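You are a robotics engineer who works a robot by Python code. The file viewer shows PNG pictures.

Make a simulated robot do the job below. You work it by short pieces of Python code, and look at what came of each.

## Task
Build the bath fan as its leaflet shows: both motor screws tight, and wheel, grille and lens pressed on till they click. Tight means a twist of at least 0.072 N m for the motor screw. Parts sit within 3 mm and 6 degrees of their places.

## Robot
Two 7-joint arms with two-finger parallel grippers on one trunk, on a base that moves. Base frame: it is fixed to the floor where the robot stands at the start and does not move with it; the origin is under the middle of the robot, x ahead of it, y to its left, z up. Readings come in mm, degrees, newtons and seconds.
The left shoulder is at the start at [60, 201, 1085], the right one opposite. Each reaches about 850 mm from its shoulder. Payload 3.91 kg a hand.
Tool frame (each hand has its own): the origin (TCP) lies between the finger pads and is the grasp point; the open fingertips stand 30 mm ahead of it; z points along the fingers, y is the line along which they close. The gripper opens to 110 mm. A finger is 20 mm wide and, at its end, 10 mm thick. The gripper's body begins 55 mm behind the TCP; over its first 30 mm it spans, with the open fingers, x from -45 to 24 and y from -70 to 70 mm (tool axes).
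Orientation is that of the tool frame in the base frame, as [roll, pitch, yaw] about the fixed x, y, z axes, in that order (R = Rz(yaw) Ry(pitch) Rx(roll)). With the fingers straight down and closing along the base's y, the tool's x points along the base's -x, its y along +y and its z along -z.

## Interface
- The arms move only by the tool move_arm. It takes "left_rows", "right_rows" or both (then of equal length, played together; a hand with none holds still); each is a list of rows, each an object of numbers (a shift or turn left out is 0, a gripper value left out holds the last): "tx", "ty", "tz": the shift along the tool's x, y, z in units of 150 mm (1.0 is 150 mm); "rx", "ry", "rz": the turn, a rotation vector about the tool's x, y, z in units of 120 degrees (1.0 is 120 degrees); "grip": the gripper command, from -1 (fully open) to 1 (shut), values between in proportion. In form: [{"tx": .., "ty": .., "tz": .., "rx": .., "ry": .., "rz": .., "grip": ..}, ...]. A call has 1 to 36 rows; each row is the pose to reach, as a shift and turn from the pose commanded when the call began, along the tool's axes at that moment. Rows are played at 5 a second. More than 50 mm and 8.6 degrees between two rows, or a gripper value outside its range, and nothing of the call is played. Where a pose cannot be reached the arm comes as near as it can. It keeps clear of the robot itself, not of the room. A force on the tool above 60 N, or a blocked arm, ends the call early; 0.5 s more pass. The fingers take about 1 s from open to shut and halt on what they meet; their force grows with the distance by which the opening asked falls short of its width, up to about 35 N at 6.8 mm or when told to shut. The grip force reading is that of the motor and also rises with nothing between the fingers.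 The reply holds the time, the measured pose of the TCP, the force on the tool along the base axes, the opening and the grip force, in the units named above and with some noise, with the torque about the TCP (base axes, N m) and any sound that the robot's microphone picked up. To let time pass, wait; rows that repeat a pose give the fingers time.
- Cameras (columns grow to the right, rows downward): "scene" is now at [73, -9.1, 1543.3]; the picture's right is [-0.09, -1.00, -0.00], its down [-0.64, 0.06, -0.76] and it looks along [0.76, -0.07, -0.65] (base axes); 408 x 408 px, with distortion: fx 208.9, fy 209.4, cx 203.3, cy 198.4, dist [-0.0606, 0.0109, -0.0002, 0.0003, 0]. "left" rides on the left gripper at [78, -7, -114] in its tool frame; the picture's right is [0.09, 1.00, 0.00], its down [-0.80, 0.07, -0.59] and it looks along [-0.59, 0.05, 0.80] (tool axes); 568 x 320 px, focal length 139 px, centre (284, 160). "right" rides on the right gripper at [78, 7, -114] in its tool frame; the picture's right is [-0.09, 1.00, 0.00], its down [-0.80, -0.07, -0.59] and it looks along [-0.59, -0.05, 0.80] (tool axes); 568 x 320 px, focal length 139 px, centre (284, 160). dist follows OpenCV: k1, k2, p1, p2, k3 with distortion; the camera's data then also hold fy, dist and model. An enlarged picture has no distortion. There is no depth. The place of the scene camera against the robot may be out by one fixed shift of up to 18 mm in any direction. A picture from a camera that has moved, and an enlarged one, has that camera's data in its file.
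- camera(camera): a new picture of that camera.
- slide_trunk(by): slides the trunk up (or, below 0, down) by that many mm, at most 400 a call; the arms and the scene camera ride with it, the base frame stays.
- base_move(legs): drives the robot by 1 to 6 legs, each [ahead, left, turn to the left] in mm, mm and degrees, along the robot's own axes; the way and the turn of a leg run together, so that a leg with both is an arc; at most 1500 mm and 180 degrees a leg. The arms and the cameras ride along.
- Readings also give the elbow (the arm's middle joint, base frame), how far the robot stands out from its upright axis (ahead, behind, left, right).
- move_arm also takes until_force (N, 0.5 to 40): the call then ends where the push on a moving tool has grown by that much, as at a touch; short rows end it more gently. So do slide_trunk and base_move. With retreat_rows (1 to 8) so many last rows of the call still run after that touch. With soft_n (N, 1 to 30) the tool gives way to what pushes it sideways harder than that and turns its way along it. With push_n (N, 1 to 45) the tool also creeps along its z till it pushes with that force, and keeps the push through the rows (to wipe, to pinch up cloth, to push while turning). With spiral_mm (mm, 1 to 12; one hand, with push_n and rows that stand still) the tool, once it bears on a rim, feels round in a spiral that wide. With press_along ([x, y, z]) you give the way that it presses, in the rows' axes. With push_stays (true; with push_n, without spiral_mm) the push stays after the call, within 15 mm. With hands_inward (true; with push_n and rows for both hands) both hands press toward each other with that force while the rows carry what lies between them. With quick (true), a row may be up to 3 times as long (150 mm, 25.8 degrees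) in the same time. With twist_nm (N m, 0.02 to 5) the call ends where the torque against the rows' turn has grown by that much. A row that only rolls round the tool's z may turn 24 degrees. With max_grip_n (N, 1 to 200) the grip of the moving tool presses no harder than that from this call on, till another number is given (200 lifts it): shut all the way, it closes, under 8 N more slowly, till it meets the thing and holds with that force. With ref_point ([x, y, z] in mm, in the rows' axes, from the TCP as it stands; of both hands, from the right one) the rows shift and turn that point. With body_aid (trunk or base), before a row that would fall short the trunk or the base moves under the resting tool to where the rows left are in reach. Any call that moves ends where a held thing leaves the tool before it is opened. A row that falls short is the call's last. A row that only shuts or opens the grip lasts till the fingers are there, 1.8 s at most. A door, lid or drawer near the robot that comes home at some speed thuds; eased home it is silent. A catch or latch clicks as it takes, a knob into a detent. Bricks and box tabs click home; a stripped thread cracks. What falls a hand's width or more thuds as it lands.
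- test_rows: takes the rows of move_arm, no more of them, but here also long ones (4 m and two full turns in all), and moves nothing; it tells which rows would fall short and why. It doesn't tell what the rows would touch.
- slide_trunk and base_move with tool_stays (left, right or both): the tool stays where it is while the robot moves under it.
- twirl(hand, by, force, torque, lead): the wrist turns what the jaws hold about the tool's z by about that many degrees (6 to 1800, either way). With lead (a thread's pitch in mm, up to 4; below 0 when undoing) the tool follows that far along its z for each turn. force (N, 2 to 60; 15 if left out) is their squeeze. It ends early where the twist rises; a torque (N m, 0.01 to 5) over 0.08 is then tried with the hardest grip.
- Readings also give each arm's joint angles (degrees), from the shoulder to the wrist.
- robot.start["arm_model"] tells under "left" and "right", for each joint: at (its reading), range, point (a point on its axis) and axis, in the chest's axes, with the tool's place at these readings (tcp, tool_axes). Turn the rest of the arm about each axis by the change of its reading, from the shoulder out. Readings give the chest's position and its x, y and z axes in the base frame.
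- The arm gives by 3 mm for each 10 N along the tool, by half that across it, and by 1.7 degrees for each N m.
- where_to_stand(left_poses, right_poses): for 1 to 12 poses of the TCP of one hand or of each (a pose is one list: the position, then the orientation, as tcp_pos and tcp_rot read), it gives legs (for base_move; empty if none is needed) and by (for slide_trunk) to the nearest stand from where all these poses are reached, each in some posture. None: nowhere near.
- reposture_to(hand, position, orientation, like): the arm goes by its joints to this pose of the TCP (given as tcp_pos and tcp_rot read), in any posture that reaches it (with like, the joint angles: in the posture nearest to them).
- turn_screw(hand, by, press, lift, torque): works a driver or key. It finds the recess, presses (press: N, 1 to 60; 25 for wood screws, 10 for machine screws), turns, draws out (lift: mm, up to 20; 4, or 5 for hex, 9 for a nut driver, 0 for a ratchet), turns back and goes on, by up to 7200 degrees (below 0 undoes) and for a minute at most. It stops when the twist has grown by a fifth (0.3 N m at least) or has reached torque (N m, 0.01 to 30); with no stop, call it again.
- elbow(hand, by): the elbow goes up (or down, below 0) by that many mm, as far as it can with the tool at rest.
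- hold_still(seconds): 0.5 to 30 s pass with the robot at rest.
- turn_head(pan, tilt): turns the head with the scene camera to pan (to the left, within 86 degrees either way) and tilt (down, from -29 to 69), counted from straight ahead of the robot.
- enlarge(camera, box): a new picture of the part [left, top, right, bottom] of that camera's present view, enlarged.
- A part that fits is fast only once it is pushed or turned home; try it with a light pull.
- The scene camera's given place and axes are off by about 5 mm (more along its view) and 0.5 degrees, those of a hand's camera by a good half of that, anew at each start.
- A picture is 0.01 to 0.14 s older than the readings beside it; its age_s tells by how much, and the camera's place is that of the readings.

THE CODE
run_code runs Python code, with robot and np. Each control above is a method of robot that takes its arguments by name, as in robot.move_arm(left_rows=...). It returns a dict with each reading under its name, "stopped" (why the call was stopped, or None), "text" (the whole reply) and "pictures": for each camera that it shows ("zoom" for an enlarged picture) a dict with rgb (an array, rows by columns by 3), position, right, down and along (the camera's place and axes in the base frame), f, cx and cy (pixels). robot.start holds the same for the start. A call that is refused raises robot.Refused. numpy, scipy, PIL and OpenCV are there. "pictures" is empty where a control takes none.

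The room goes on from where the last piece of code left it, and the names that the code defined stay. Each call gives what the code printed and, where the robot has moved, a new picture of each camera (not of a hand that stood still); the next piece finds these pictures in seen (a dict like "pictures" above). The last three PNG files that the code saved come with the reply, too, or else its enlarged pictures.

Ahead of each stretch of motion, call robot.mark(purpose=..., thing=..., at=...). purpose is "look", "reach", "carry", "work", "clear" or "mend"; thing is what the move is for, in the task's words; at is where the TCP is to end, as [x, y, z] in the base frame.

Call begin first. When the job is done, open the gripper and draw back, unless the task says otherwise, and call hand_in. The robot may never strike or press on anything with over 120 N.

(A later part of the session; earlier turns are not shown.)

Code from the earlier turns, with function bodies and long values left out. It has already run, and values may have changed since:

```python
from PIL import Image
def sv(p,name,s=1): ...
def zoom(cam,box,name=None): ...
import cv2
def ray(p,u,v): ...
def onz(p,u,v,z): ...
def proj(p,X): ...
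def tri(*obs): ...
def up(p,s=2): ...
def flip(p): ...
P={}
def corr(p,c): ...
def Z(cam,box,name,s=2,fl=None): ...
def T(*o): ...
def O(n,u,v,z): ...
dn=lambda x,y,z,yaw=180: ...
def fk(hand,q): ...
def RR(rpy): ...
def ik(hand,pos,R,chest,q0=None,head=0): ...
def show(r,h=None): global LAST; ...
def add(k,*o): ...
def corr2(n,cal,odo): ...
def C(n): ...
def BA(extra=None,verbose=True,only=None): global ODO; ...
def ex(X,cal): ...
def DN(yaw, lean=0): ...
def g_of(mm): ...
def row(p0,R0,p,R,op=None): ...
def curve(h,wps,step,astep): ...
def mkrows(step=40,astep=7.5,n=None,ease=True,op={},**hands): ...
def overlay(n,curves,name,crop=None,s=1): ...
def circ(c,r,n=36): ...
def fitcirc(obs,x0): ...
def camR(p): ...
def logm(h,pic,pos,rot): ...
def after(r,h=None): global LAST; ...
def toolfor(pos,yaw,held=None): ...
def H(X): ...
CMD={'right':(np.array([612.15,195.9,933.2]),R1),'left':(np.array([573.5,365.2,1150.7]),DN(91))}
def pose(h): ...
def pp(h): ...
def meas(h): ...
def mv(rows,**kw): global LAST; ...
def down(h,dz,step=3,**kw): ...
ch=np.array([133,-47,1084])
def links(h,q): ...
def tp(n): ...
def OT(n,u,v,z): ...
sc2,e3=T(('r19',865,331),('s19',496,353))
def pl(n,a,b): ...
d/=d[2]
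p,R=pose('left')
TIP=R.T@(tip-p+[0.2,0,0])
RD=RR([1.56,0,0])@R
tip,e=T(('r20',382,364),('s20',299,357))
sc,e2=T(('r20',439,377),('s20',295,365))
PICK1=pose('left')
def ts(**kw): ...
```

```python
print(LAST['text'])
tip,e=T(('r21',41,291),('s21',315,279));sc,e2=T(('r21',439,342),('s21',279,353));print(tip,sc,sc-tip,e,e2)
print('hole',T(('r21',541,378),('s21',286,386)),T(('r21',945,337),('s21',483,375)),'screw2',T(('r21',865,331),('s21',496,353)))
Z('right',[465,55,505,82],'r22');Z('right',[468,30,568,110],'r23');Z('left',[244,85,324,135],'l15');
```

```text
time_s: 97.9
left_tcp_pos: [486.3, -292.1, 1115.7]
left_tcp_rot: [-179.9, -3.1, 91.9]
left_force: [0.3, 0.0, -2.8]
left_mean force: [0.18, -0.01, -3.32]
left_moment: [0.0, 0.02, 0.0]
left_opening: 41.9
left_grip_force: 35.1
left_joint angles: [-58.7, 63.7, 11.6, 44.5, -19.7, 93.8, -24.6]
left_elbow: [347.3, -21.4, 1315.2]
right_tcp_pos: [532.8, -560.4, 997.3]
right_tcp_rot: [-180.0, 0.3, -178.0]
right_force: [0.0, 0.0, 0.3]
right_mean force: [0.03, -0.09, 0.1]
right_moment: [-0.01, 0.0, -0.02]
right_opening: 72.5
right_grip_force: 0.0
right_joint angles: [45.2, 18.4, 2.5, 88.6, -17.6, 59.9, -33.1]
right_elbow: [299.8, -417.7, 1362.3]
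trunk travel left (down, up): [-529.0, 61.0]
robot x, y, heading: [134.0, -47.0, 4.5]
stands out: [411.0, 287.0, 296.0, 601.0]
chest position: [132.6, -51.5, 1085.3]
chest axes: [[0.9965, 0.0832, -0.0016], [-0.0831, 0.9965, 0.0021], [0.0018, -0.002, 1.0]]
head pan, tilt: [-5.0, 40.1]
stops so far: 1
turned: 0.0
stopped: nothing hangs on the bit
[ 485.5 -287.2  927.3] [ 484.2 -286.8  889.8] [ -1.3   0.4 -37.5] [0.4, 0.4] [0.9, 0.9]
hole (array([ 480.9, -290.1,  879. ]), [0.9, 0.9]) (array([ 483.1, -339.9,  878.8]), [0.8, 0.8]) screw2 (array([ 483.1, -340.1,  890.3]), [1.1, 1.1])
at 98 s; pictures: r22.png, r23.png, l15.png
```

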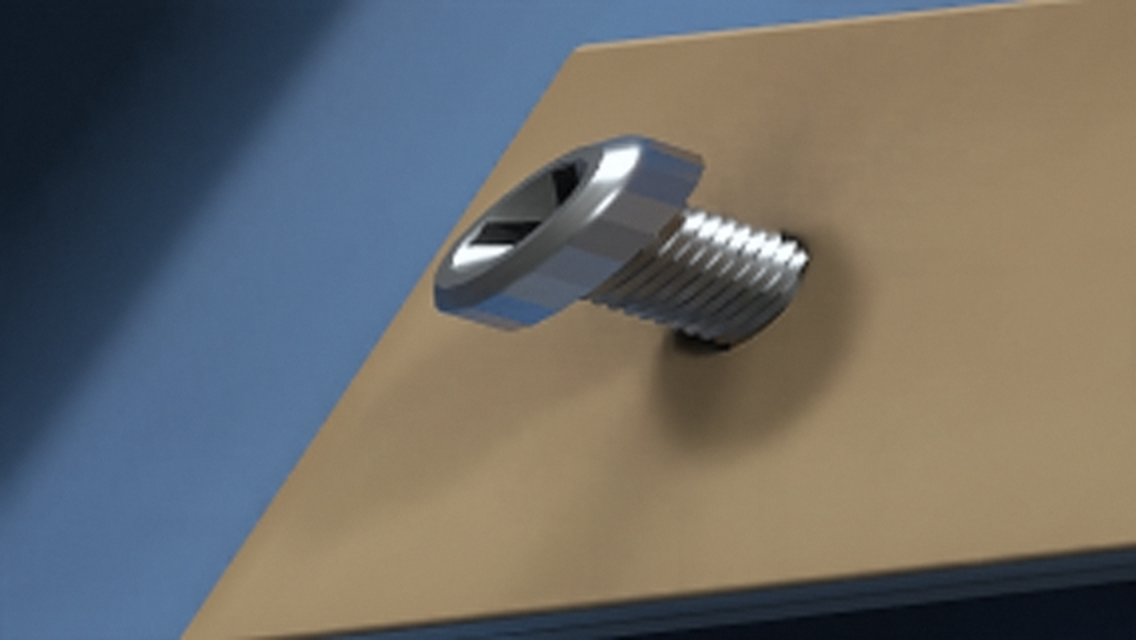

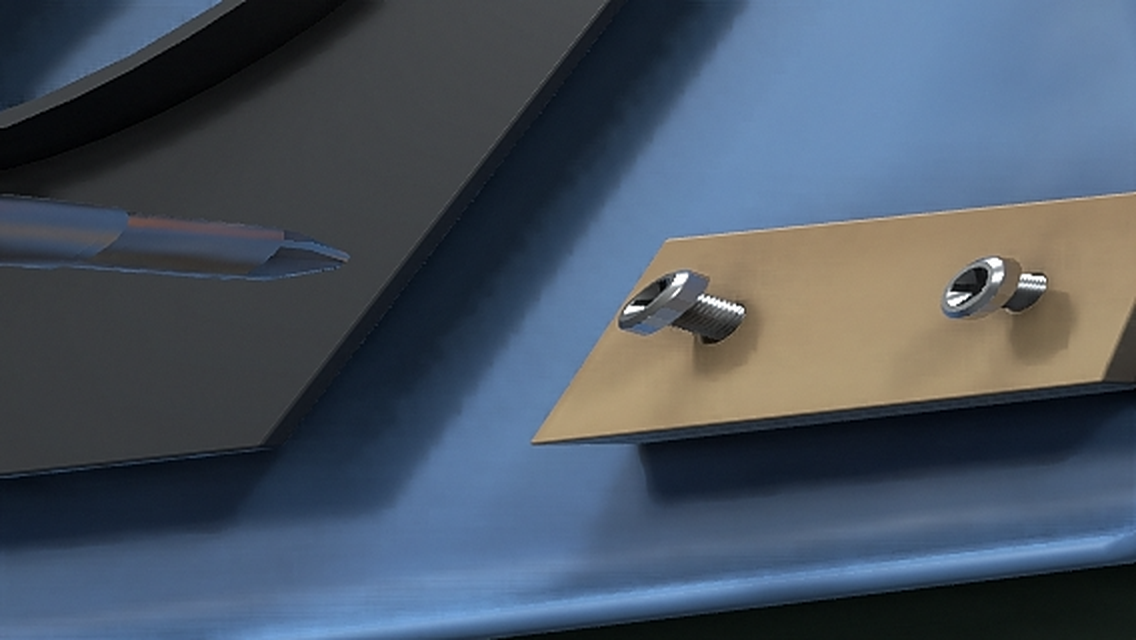

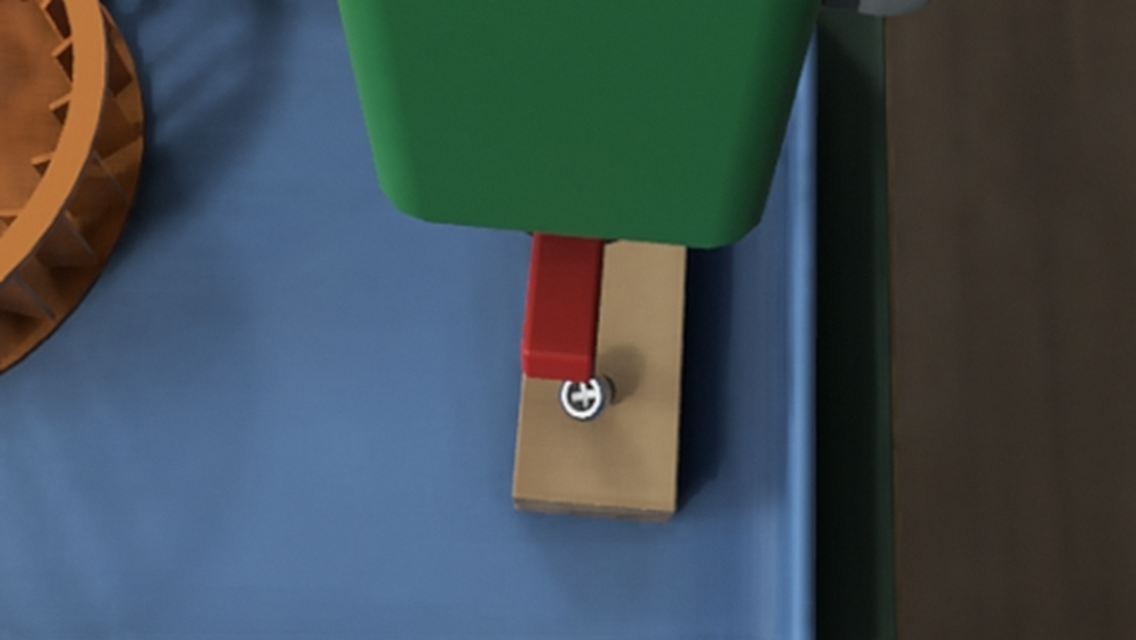

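```python
CMD['left']=(np.array([485.9,-292.25,1115.]),RR([-179.95,-2.95,92.05]))
TOFF=PICK1[0]-np.array([481,-289.5,895.7])
def tipto(*tips,**kw):
    k={a:kw.pop(a) for a in ('step','n','ease') if a in kw}
    return mv(mkrows(left=[(np.array(t)+TOFF,RD) for t in tips],**k),**kw)
robot.mark(purpose='mend',thing='motor screw',at=(np.array([484.6,-286.4,893.5])+TOFF).round().tolist())
r=tipto([484.6,-286.4,893.5],step=12)
Z('right',[455,50,515,84],'r24');Z('scene',[262,280,298,316],'s22');
```

```text
time_s: 99.3
left_force: [-1.1, 0.2, -3.0]
left_moment: [-0.01, 0.01, 0.06]
left_opening: 41.9
left_grip_force: 34.6
left_joint angles: [-57.1, 61.9, 11.6, 53.9, -19.8, 85.2, -23.3]
left_elbow: [349.7, -8.0, 1320.5]
left joints allow a turn about the tool's z of: [160.0, -220.0]
chest position: [132.5, -51.4, 1085.3]
left cam [ 484.4 -284.6 1081. ] [179.93  -1.73  91.9 ] read [484.4, -285.5, 1080.1] [179.8, -1.7, 92.0] cmd [ 485.  -286.9 1081.3] [179.95  -1.56  92.  ]
at 99 s; pictures: scene, left, r24.png, s22.png
```

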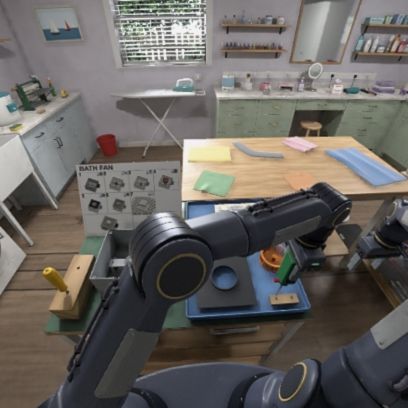

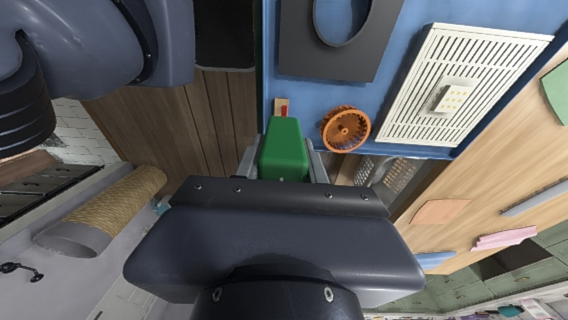

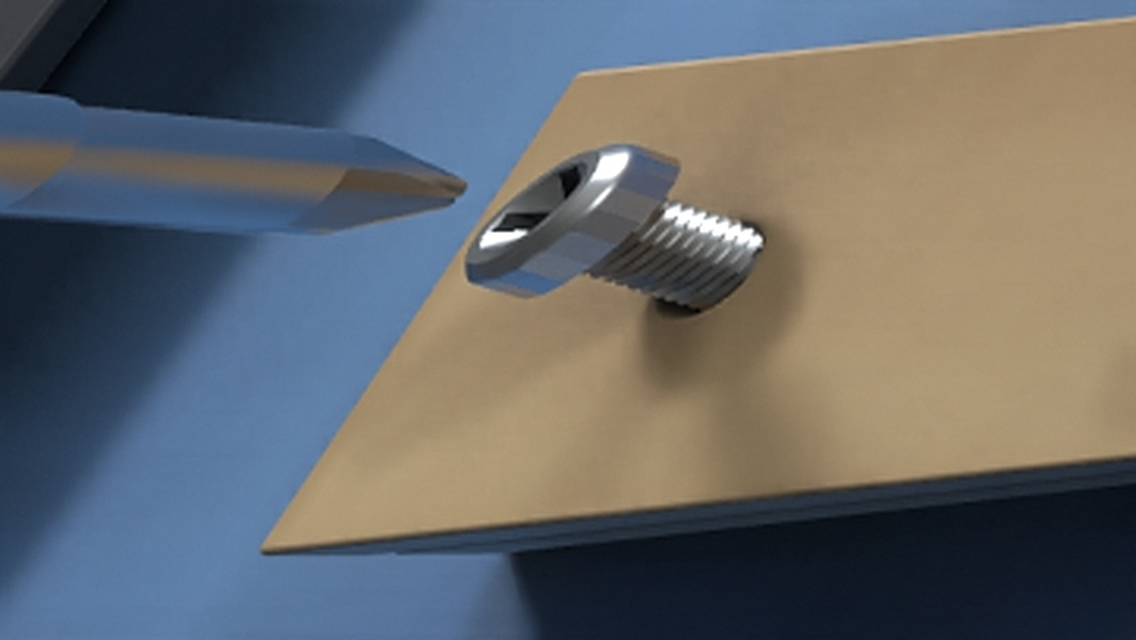

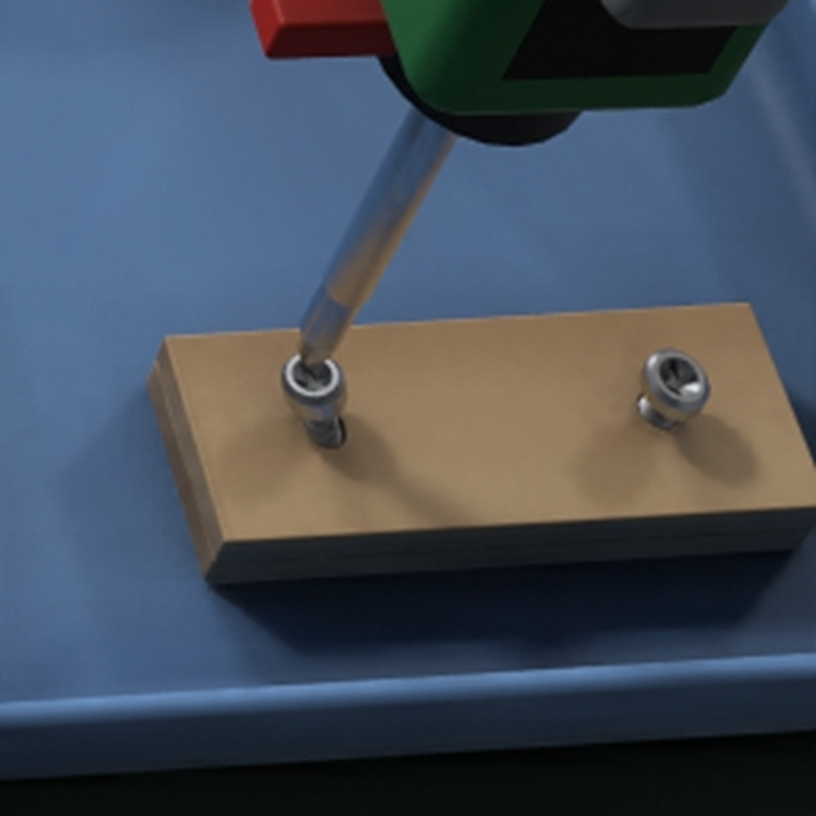

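```python
tip,e=T(('r24',460,192),('s22',308,368));sc,e2=T(('r24',534,207),('s22',312,375));ho,e3=T(('r24',710,268),('s22',326,429));s2,_=T(('r21',865,331),('s22',680,372))
print(tip,sc,ho,e,e2,e3,s2,'recess-tip',sc-tip,'hole-tip',ho-tip)
```

```text
[ 484.2 -285.2  892.9] [ 484.1 -286.7  889.6] [ 480.8 -290.1  879.2] [0.0, 0.0] [0.6, 0.6] [0.5, 0.5] [ 483.  -340.4  890.6] recess-tip [-0.1 -1.5 -3.3] hole-tip [ -3.4  -4.9 -13.7]
at 99 s; pictures: none, as the robot has not moved
```

```python
TOFF=pose('left')[0]-tip
r=tipto(sc,sc+[-0.5,-0.5,-1.6],[482,-288.9,888.2],[480.8,-290.1,888.2],step=1.2,ease=False,until_force=3.5)
Z('right',[455,50,515,84],'r25');Z('scene',[262,280,298,316],'s23');
```

```text
time_s: 101.3
left_force: [-0.3, -0.2, -3.3]
left_moment: [-0.05, 0.0, 0.0]
left_opening: 41.9
left_grip_force: 35.2
left_joint angles: [-57.6, 62.6, 11.6, 53.6, -19.8, 84.9, -22.8]
left_elbow: [348.5, -10.8, 1316.2]
left joints allow a turn about the tool's z of: [160.0, -220.0]
chest position: [132.6, -51.5, 1085.2]
left cam [ 483.2 -291.4 1075.6] [179.81  -1.83  91.84] read [482.3, -291.9, 1076.4] [179.9, -1.7, 92.0] cmd [ 481.6 -291.8 1076.6] [179.95  -1.56  92.  ]
at 101 s; pictures: scene, left, r25.png, s23.png
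```

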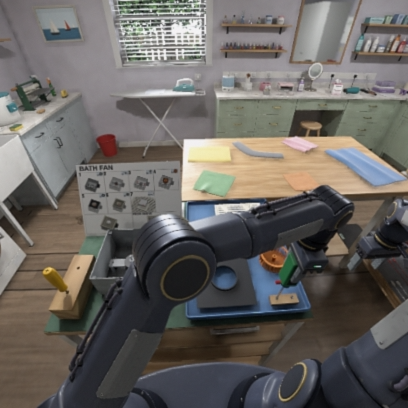

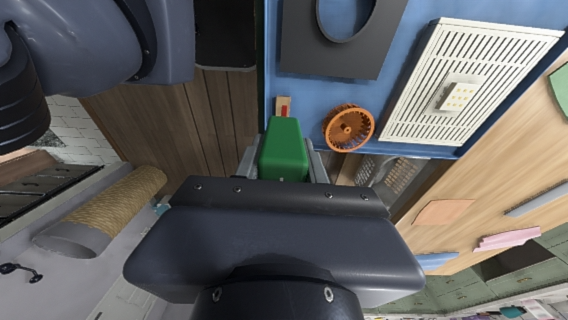

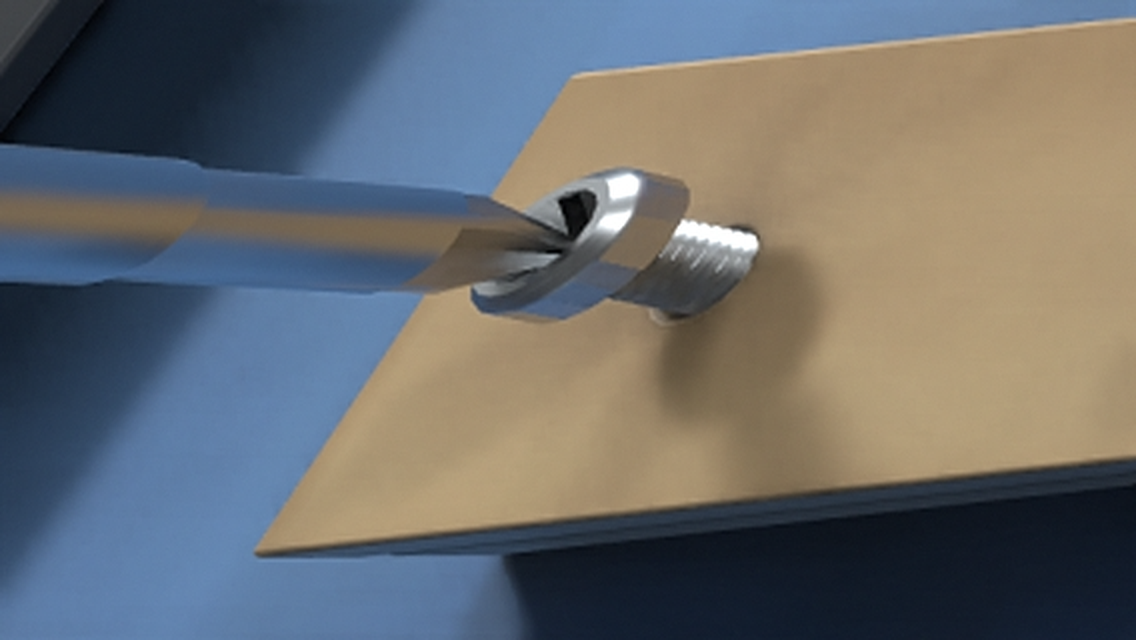

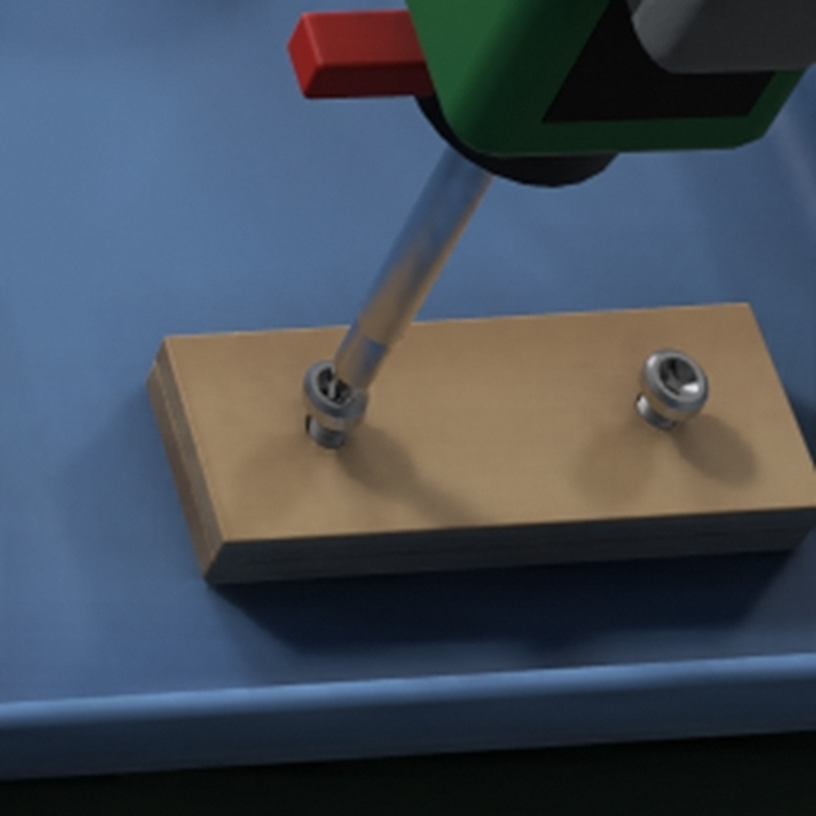

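```python
print(T(('r25',545,238),('s23',336,385)))
r=down('left',5,step=0.7,until_force=4)
Z('right',[455,50,515,84],'r26');Z('scene',[262,280,298,316],'s24');
```

```text
(array([ 482.2, -289.7,  890.1]), [0.7, 0.7])
time_s: 103.2
left_force: [-1.2, 1.1, -3.5]
left_moment: [0.0, 0.02, -0.01]
left_opening: 41.9
left_grip_force: 35.2
left_joint angles: [-57.5, 62.9, 11.6, 53.5, -19.8, 84.8, -22.9]
left_elbow: [350.0, -14.5, 1315.4]
left joints allow a turn about the tool's z of: [160.0, -220.0]
chest position: [132.6, -51.5, 1085.2]
stopped in row 7 (left hand): the force on the tool changed by as much as was asked; the commanded pose now lies on the row's line, as far along as the tool got
left cam [ 483.8 -290.6 1074.6] [179.92  -1.79  91.86] read [482.9, -290.9, 1074.5] [179.9, -1.7, 92.0] cmd [ 481.6 -291.8 1074.5] [179.95  -1.56  92.  ]
at 103 s; pictures: scene, r26.png, s24.png
```

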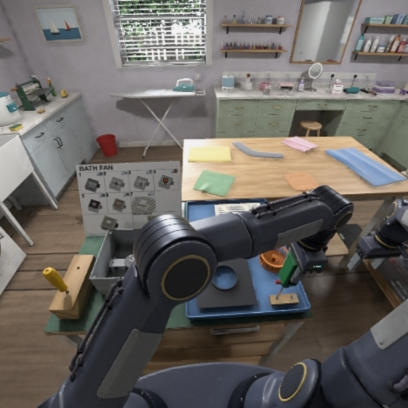

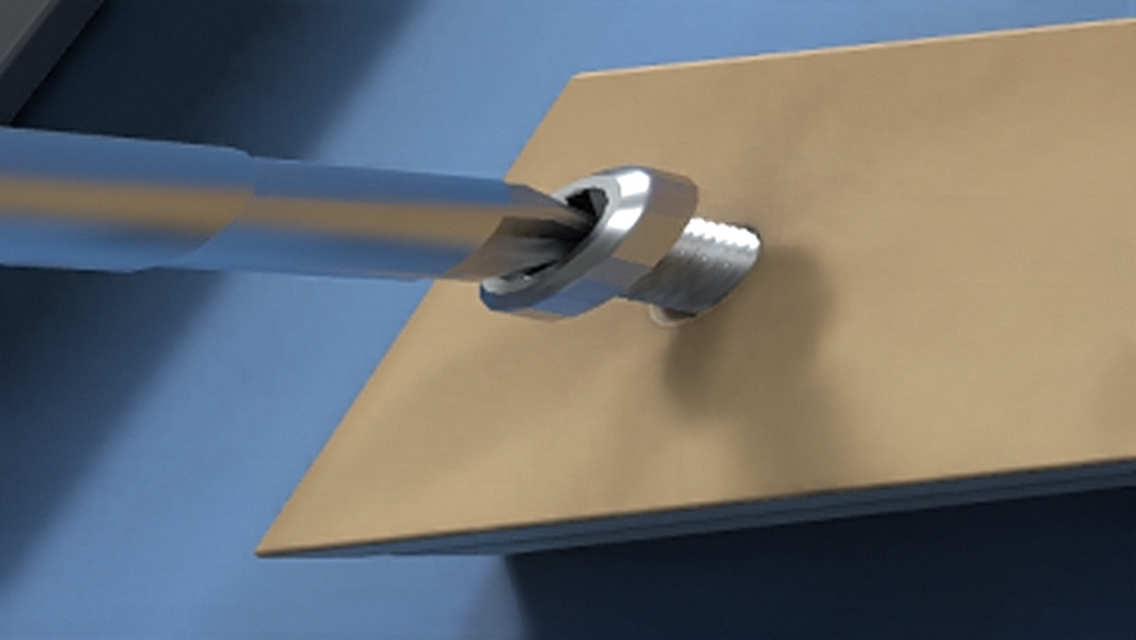

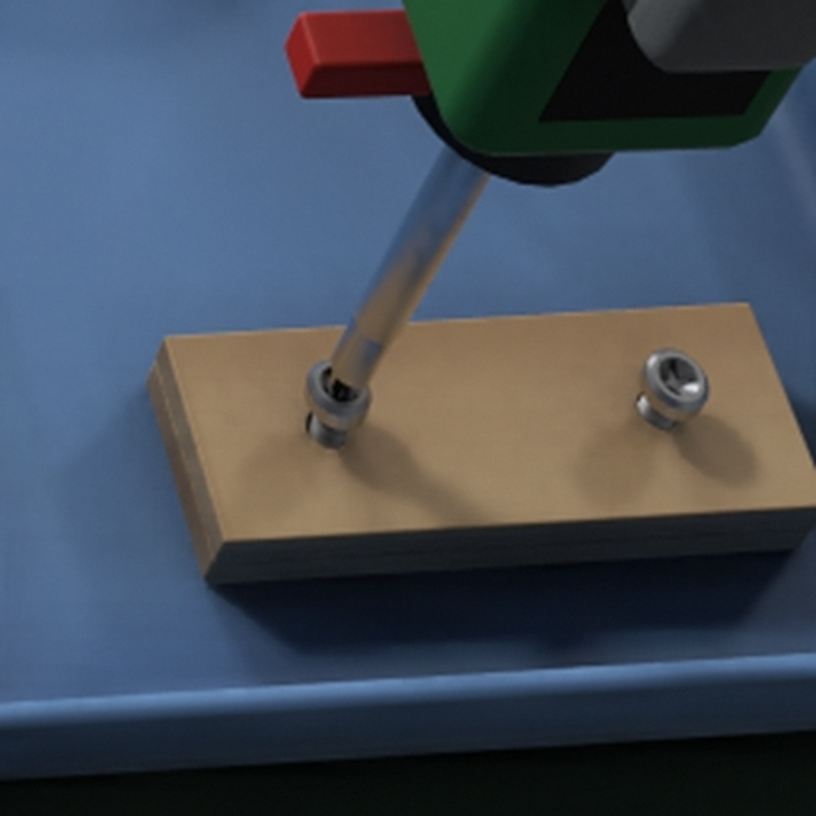

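```python
p,R=pose('left')
r=mv(mkrows(left=[(p+[-1.1,-0.2,0],None),(p+[-1.1,-0.2,3],None)],step=1,ease=False))
Z('right',[455,50,515,84],'r27');Z('scene',[262,280,298,316],'s25');
```

```text
time_s: 104.4
left_force: [-0.7, -0.6, -3.3]
left_moment: [-0.04, 0.01, -0.02]
left_opening: 41.9
left_grip_force: 35.4
left_joint angles: [-57.7, 62.6, 11.6, 53.3, -19.7, 85.2, -22.8]
left_elbow: [348.4, -16.0, 1319.4]
left joints allow a turn about the tool's z of: [160.0, -220.0]
chest position: [132.6, -51.5, 1085.3]
left cam [ 480.7 -290.6 1077.9] [179.82  -1.79  91.82] read [481.9, -292.0, 1077.5] [179.9, -1.7, 92.0] cmd [ 480.5 -292.  1077.5] [179.95  -1.56  92.  ]
at 104 s; pictures: scene, left, r27.png, s25.png
```

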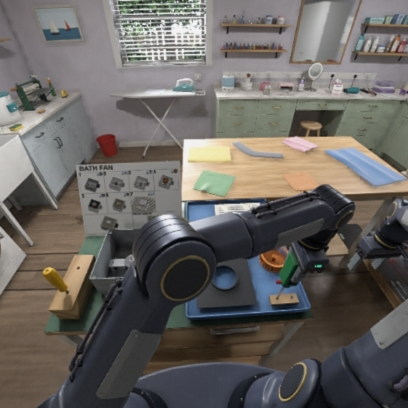

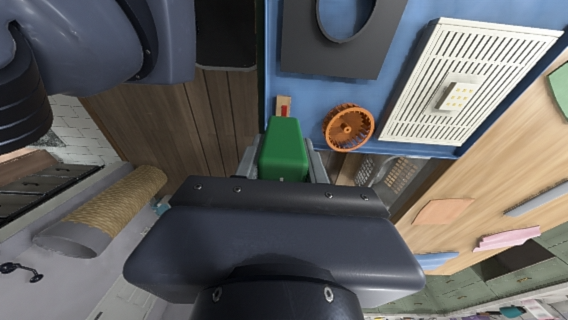

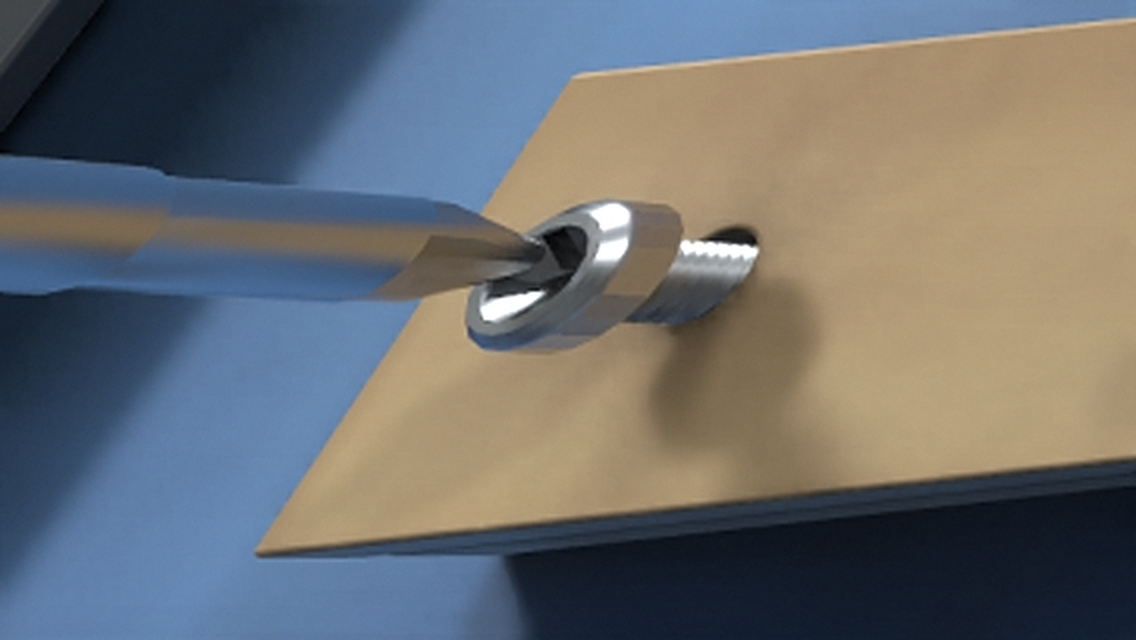

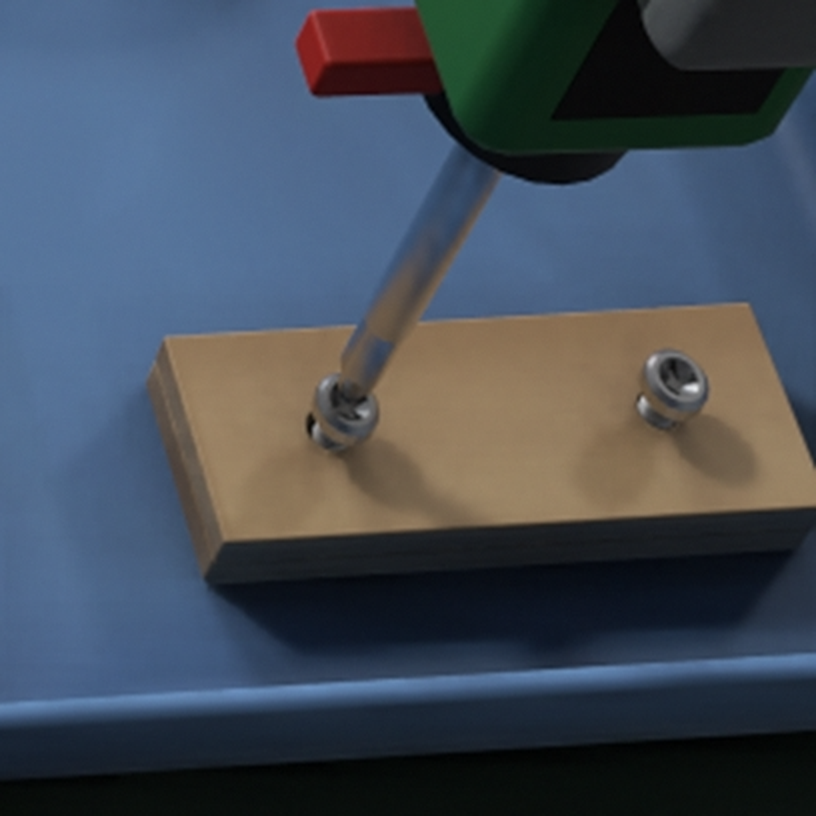

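```python
def crop(n,box,s): 
    im=Image.fromarray(P[n]['rgb']).crop(box); return im.resize((int(im.width*s),int(im.height*s)),Image.BICUBIC)
def view(n,X,size=14,px=500,upv=(0,0,1),gamma=0.75):
    # rectified close view centred on world point X
    c=C(n);o=c['position'];a=np.array(X)-o;D=np.linalg.norm(a);a/=D
    rt=np.cross(a,upv);rt/=np.linalg.norm(rt);dn=np.cross(a,rt)
    g=np.linspace(-size,size,px);U,V=np.meshgrid(g,g)
    uv=proj(c,(np.array(X)+U[...,None]*rt+V[...,None]*dn).reshape(-1,3)).reshape(px,px,2).astype(np.float32)
    im=cv2.remap(c['rgb'],uv[...,0],uv[...,1],cv2.INTER_CUBIC)
    return (255*(im/255.)**gamma).astype(np.uint8)
X=[481,-290,890]
Image.fromarray(np.vstack([np.hstack([view(n,X,10) for n in ('r20','r24','r25')]),np.hstack([view('r26',X,10),view('r27',X,10),view('r21',[483,-340,890],10)])])).save('a.png')
Image.fromarray(np.hstack([view('s25',X,10),view('s25',[483,-340,890],10),view('l15',[484,-287,890],10)])).save('b.png')
```

```text
at 104 s; pictures: a.png, b.png
```

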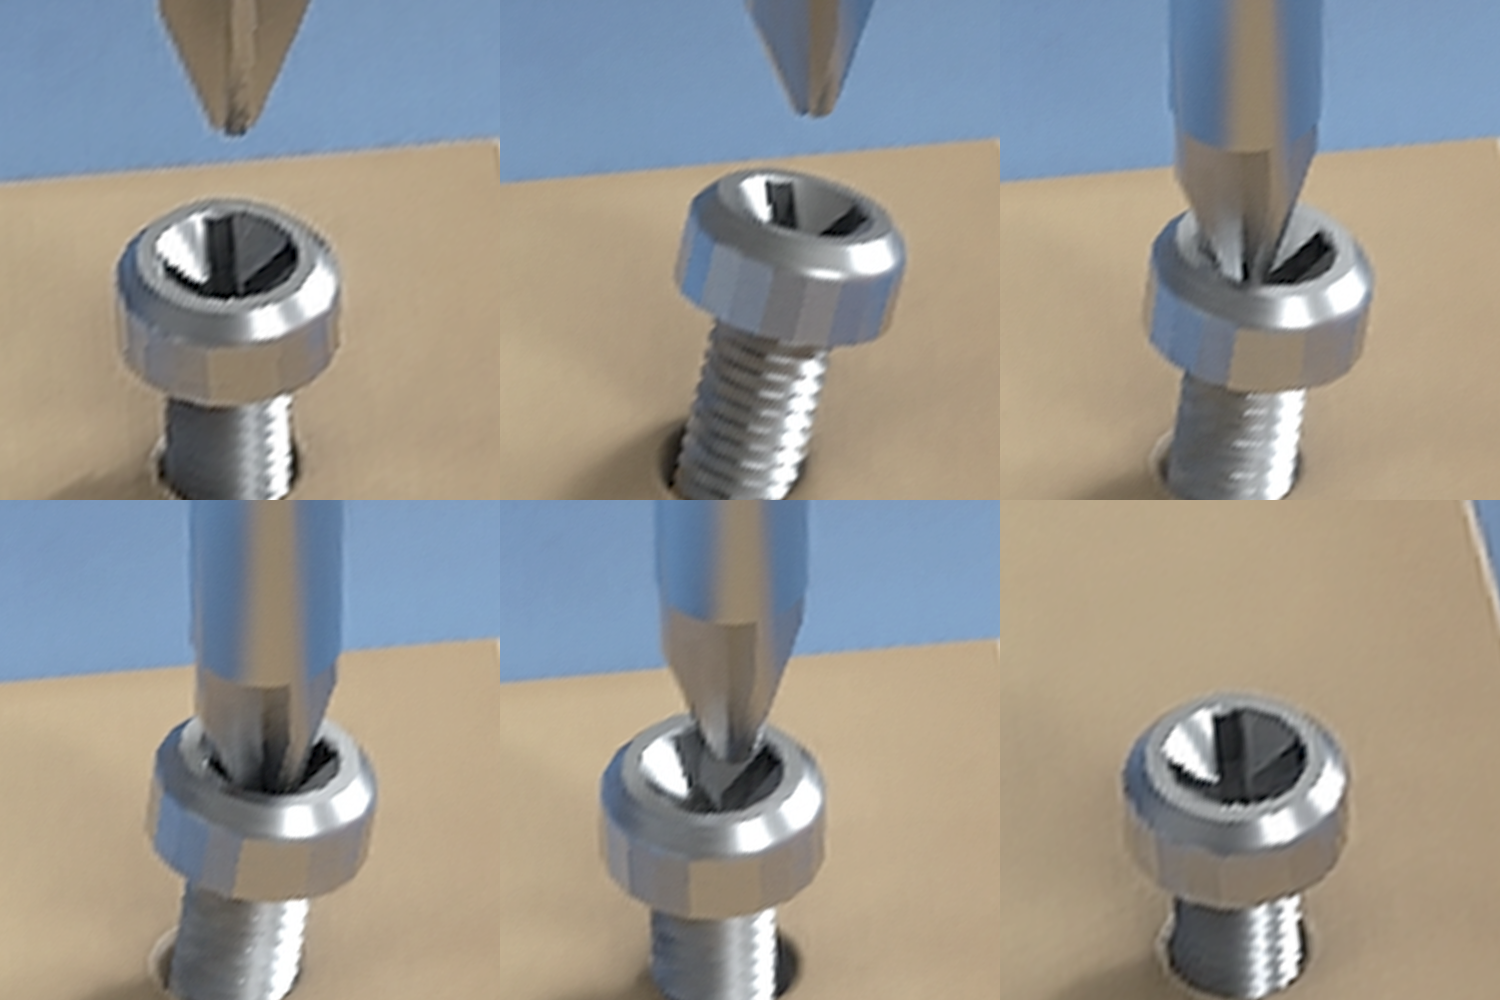

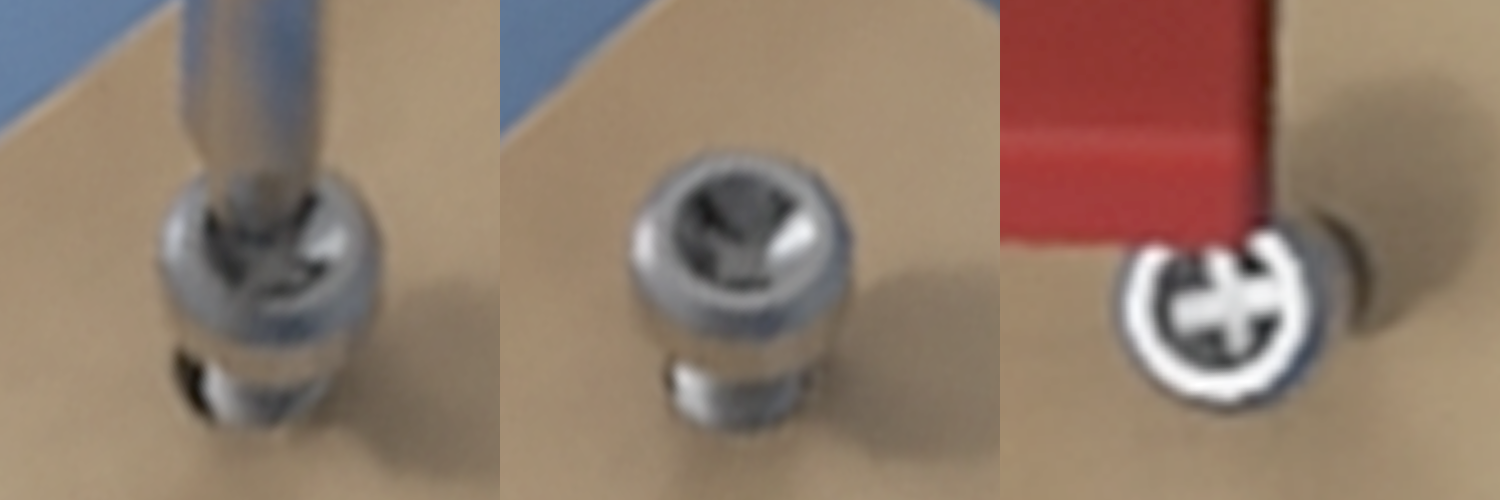

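```python
print(T(('r27',543,250),('s25',349,398)),T(('r27',535,275),('s25',348,403)),T(('r27',706,272),('s25',326,429)))
robot.mark(purpose='work',thing='motor screw',at=[481,-292,1074])
r=mv({'left_rows':[{}]*6},push_n=7,push_stays=True)
Z('right',[455,50,515,84],'r28');Z('scene',[262,280,298,316],'s26');
Image.fromarray(np.hstack([view('r26',X,10),view('r28',X,10),view('s26',X,10)])).save('a.png')
```

```text
(array([ 480.9, -291. ,  890.5]), [0.2, 0.2]) (array([ 479.9, -290.8,  890. ]), [0.6, 0.6]) (array([ 480.8, -290.3,  879.3]), [0.7, 0.7])
time_s: 105.9
left_force: [-0.1, 0.7, 4.0]
left_mean force: [-0.14, 0.14, 2.2]
left_still pressing with: 7
left_moment: [0.07, 0.03, 0.04]
left_opening: 41.9
left_grip_force: 35.1
left_joint angles: [-57.6, 62.8, 11.6, 53.6, -19.8, 84.6, -22.7]
left_elbow: [348.4, -14.2, 1314.6]
left joints allow a turn about the tool's z of: [160.0, -220.0]
chest position: [132.3, -51.3, 1085.2]
left cam [ 481.7 -291.1 1073.9] [179.87  -1.71  91.98] read [482.1, -291.8, 1074.5] [179.8, -1.8, 91.9] cmd [ 480.5 -292.  1074.2] [179.95  -1.56  92.  ]
at 107 s; pictures: scene, left, r28.png, s26.png, a.png
```

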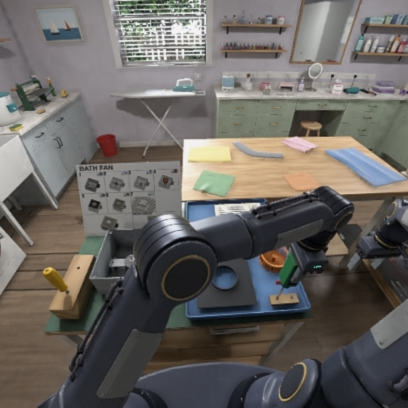

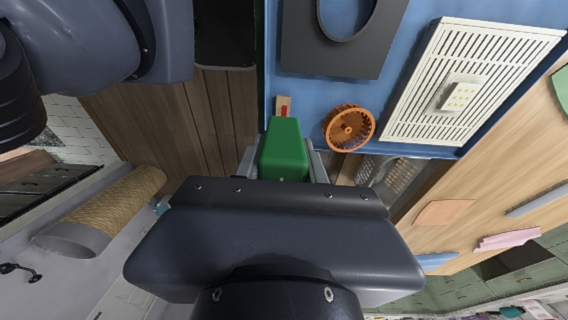

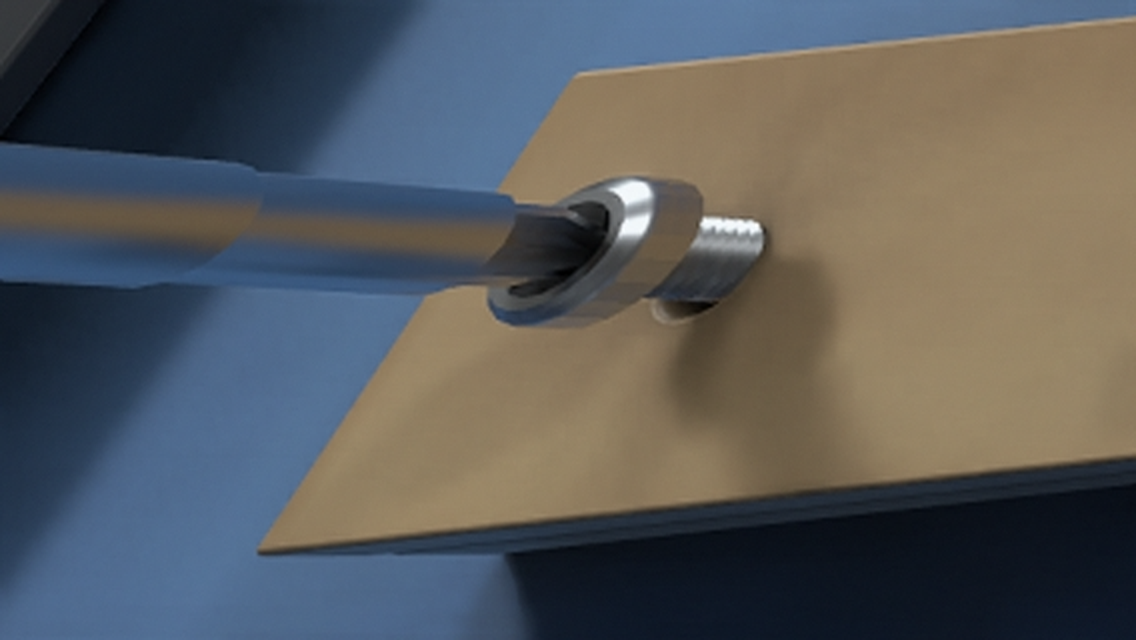

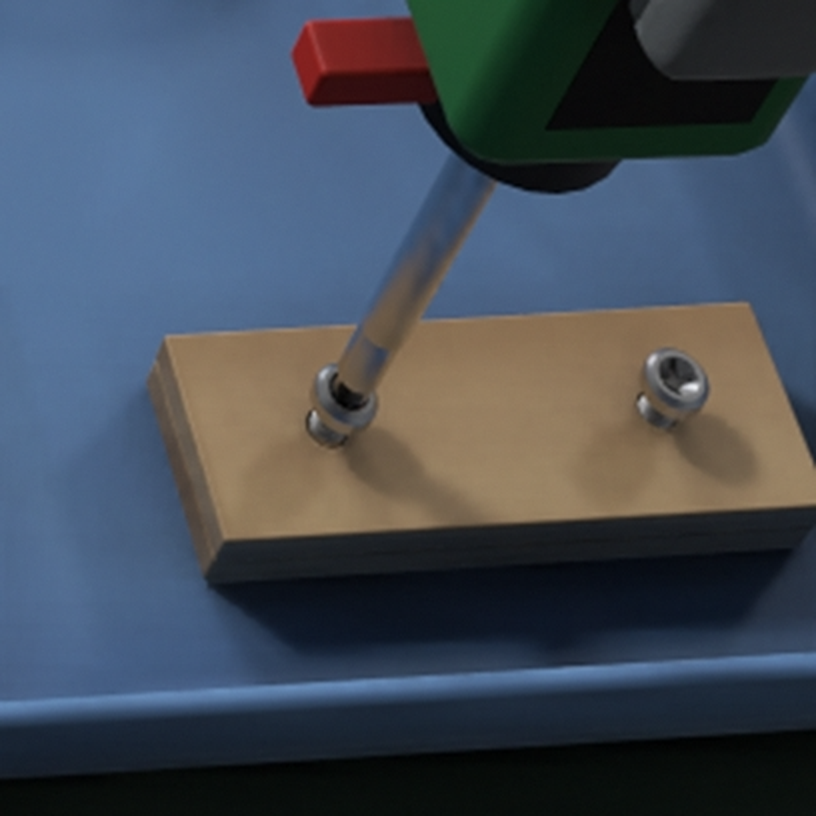

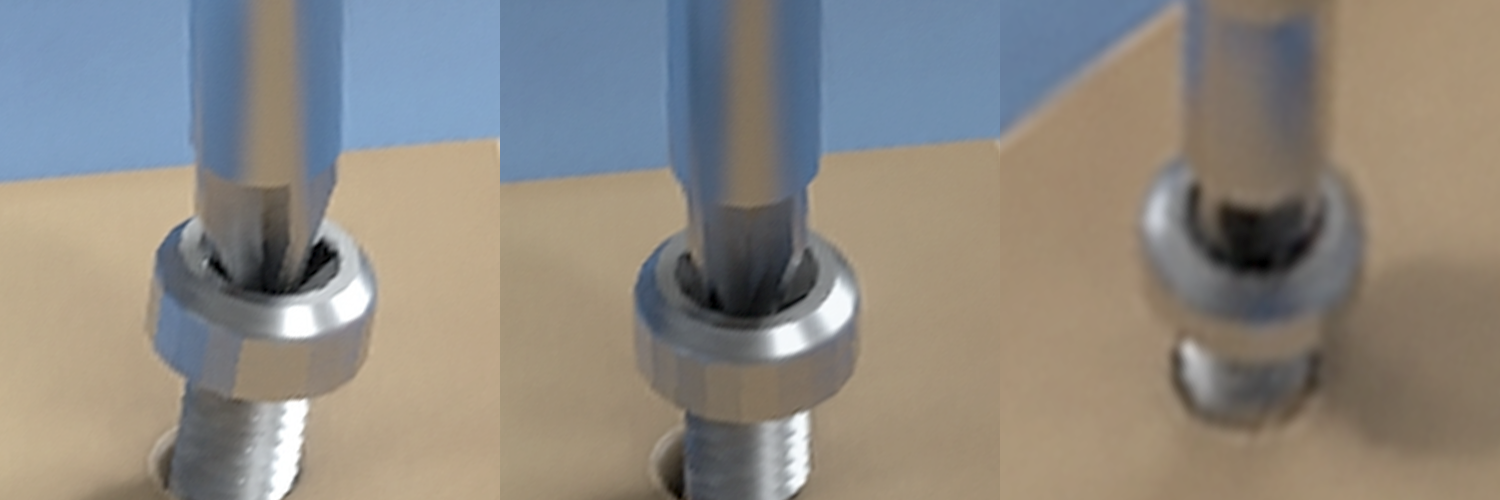

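```python
p,R=pose('left')
SEAT1=p.copy()
robot.mark(purpose='carry',thing='motor screw',at=(p+[0,0,16]).round().tolist())
r=mv(mkrows(left=[(p+[0,0,16],None)],step=4))
Z('right',[445,45,535,96],'r29');Z('scene',[258,276,302,320],'s27');
```

```text
time_s: 108.2
left_force: [0.5, -0.3, -3.3]
left_moment: [0.01, -0.02, -0.03]
left_opening: 41.9
left_grip_force: 35.5
left_joint angles: [-57.9, 62.3, 11.7, 52.1, -19.6, 86.7, -23.0]
left_elbow: [347.0, -11.6, 1316.8]
left joints allow a turn about the tool's z of: [160.0, -220.0]
chest position: [132.6, -51.5, 1085.3]
left cam [ 481.7 -291.4 1087.8] [179.78  -1.7   91.86] read [481.8, -292.2, 1087.6] [179.8, -1.7, 91.9] cmd [ 480.5 -292.  1090.2] [179.95  -1.56  92.  ]
at 108 s; pictures: scene, left, r29.png, s27.png
```

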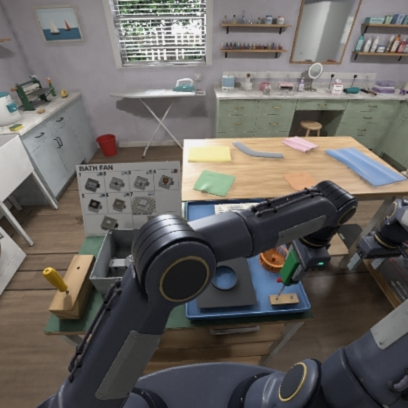

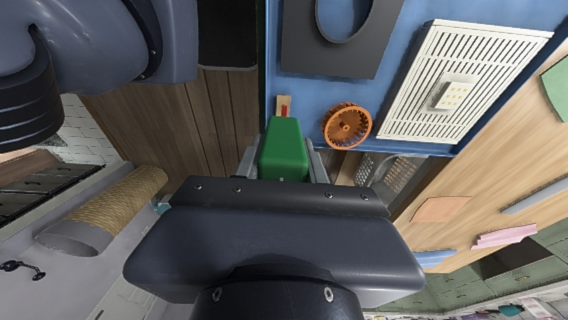

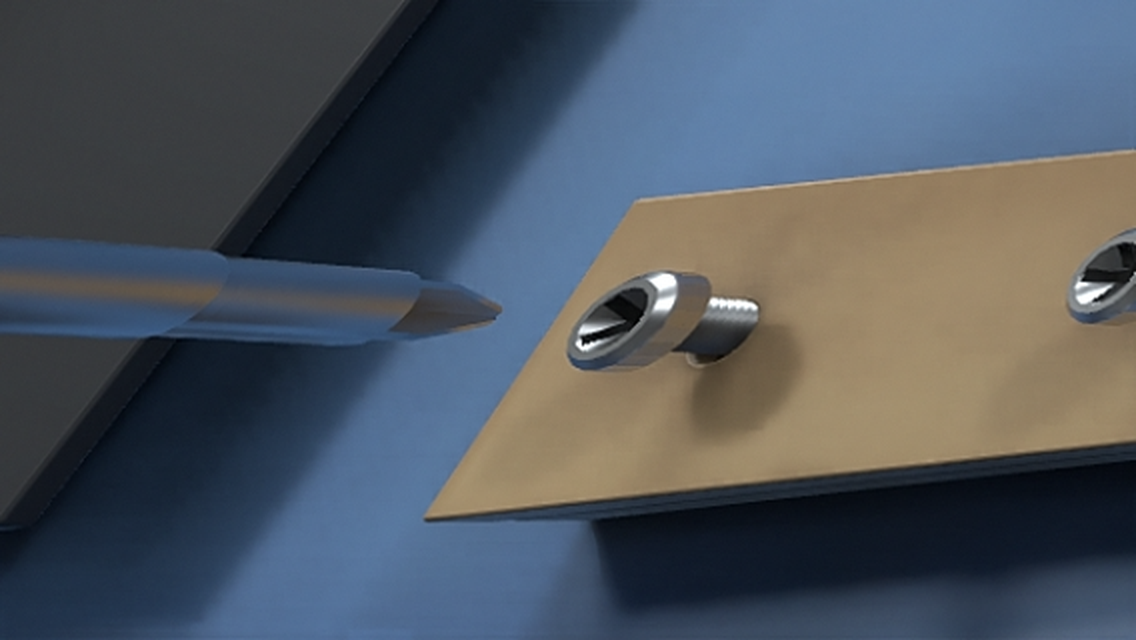

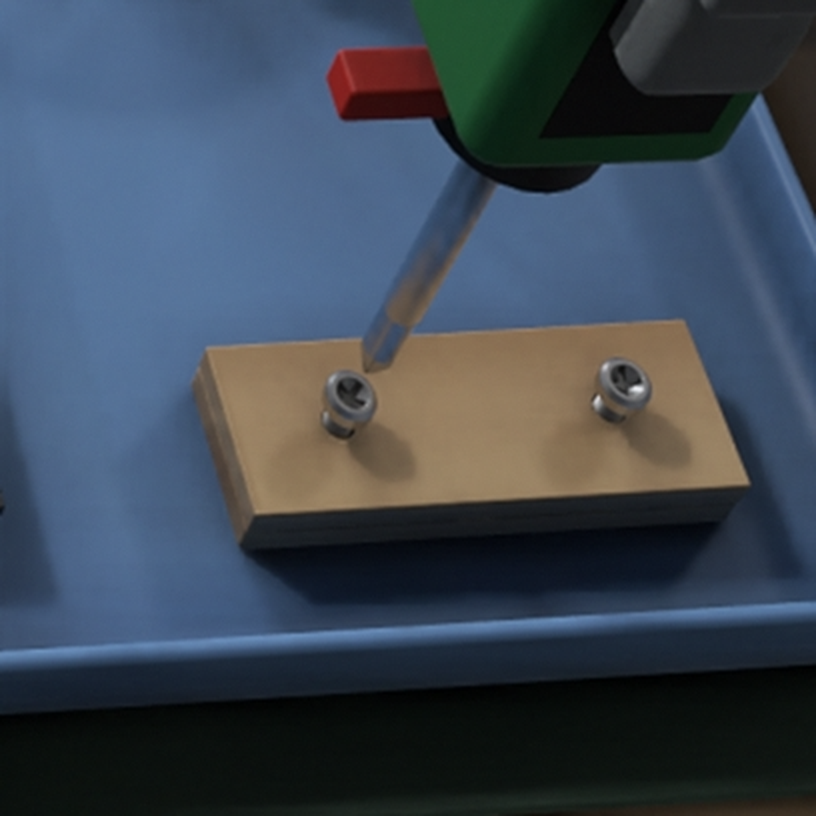

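```python
CMD['left']=(np.array([481.3,-291.8,1087.8]),RD)
CMD['right']=(np.array([532.,-560.3,998.5]),DN(182,0.15))
RS=DN(265,10)
def ftip(X,R): return np.array(X,float)-30*R[:,2]
for z in (900,930,1000):
    print(ik('right',ftip([610,270,z],RS),RS,ch,[-27,77,30,54,-43,66,-28],4.5))
hov=ftip([483.2,-340.2,912],RS)
robot.mark(purpose='reach',thing='motor screw',at=hov.round().tolist())
rows=mkrows(left=[([484,-230,1125],None),([525,70,1180],None),([575,410,1180],None)],right=[([505,-430,985],DN(235,6)),(hov,RS)],op={'right':24})
print(robot.test_rows(**rows)['text'])
r=mv(rows)
Z('right',[234,85,334,155],'r30');Z('scene',[258,270,318,330],'s28');
```

```text
(array([-36.,  85.,  30.,  35., -41.,  72., -23.]), 0.0)
(array([-37.,  84.,  31.,  33., -41.,  76., -24.]), 0.0)
(array([-41.,  81.,  32.,  24., -40.,  85., -26.]), 0.0)
every row is in reach
time_s: 113.5
left_force: [-1.6, -0.3, -3.2]
left_moment: [0.03, 0.0, -0.01]
left_opening: 41.9
left_grip_force: 35.3
left_joint angles: [8.4, 20.9, -6.9, 61.6, -18.5, 91.4, -109.1]
left_elbow: [279.3, 293.0, 1374.0]
right_force: [0.7, 0.1, 0.2]
right_moment: [-0.02, 0.02, -0.02]
right_opening: 24.1
right_grip_force: 0.1
right_joint angles: [42.2, 12.1, 17.3, 123.5, -18.5, 40.1, -92.3]
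right_elbow: [269.7, -397.9, 1378.9]
left joints allow a turn about the tool's z of: [70.0, -320.0]
right joints allow a turn about the tool's z of: [340.0, -120.0]
chest position: [133.0, -47.8, 1084.2]
left cam [ 576.   409.6 1182.2] [179.83  -1.66  91.9 ] read [575.6, 409.0, 1181.4] [179.9, -1.7, 91.9] cmd [ 575.  410. 1180.] [179.95  -1.56  92.  ]
right cam [ 483.1 -344.1  941.8] [-179.85   10.12  -95.09] read [482.1, -345.8, 941.3] [-179.8, 10.0, -94.9] cmd [ 482.7 -345.4  941.5] [180.  10. -95.]
at 113 s; pictures: scene, right, left, r30.png, s28.png
```

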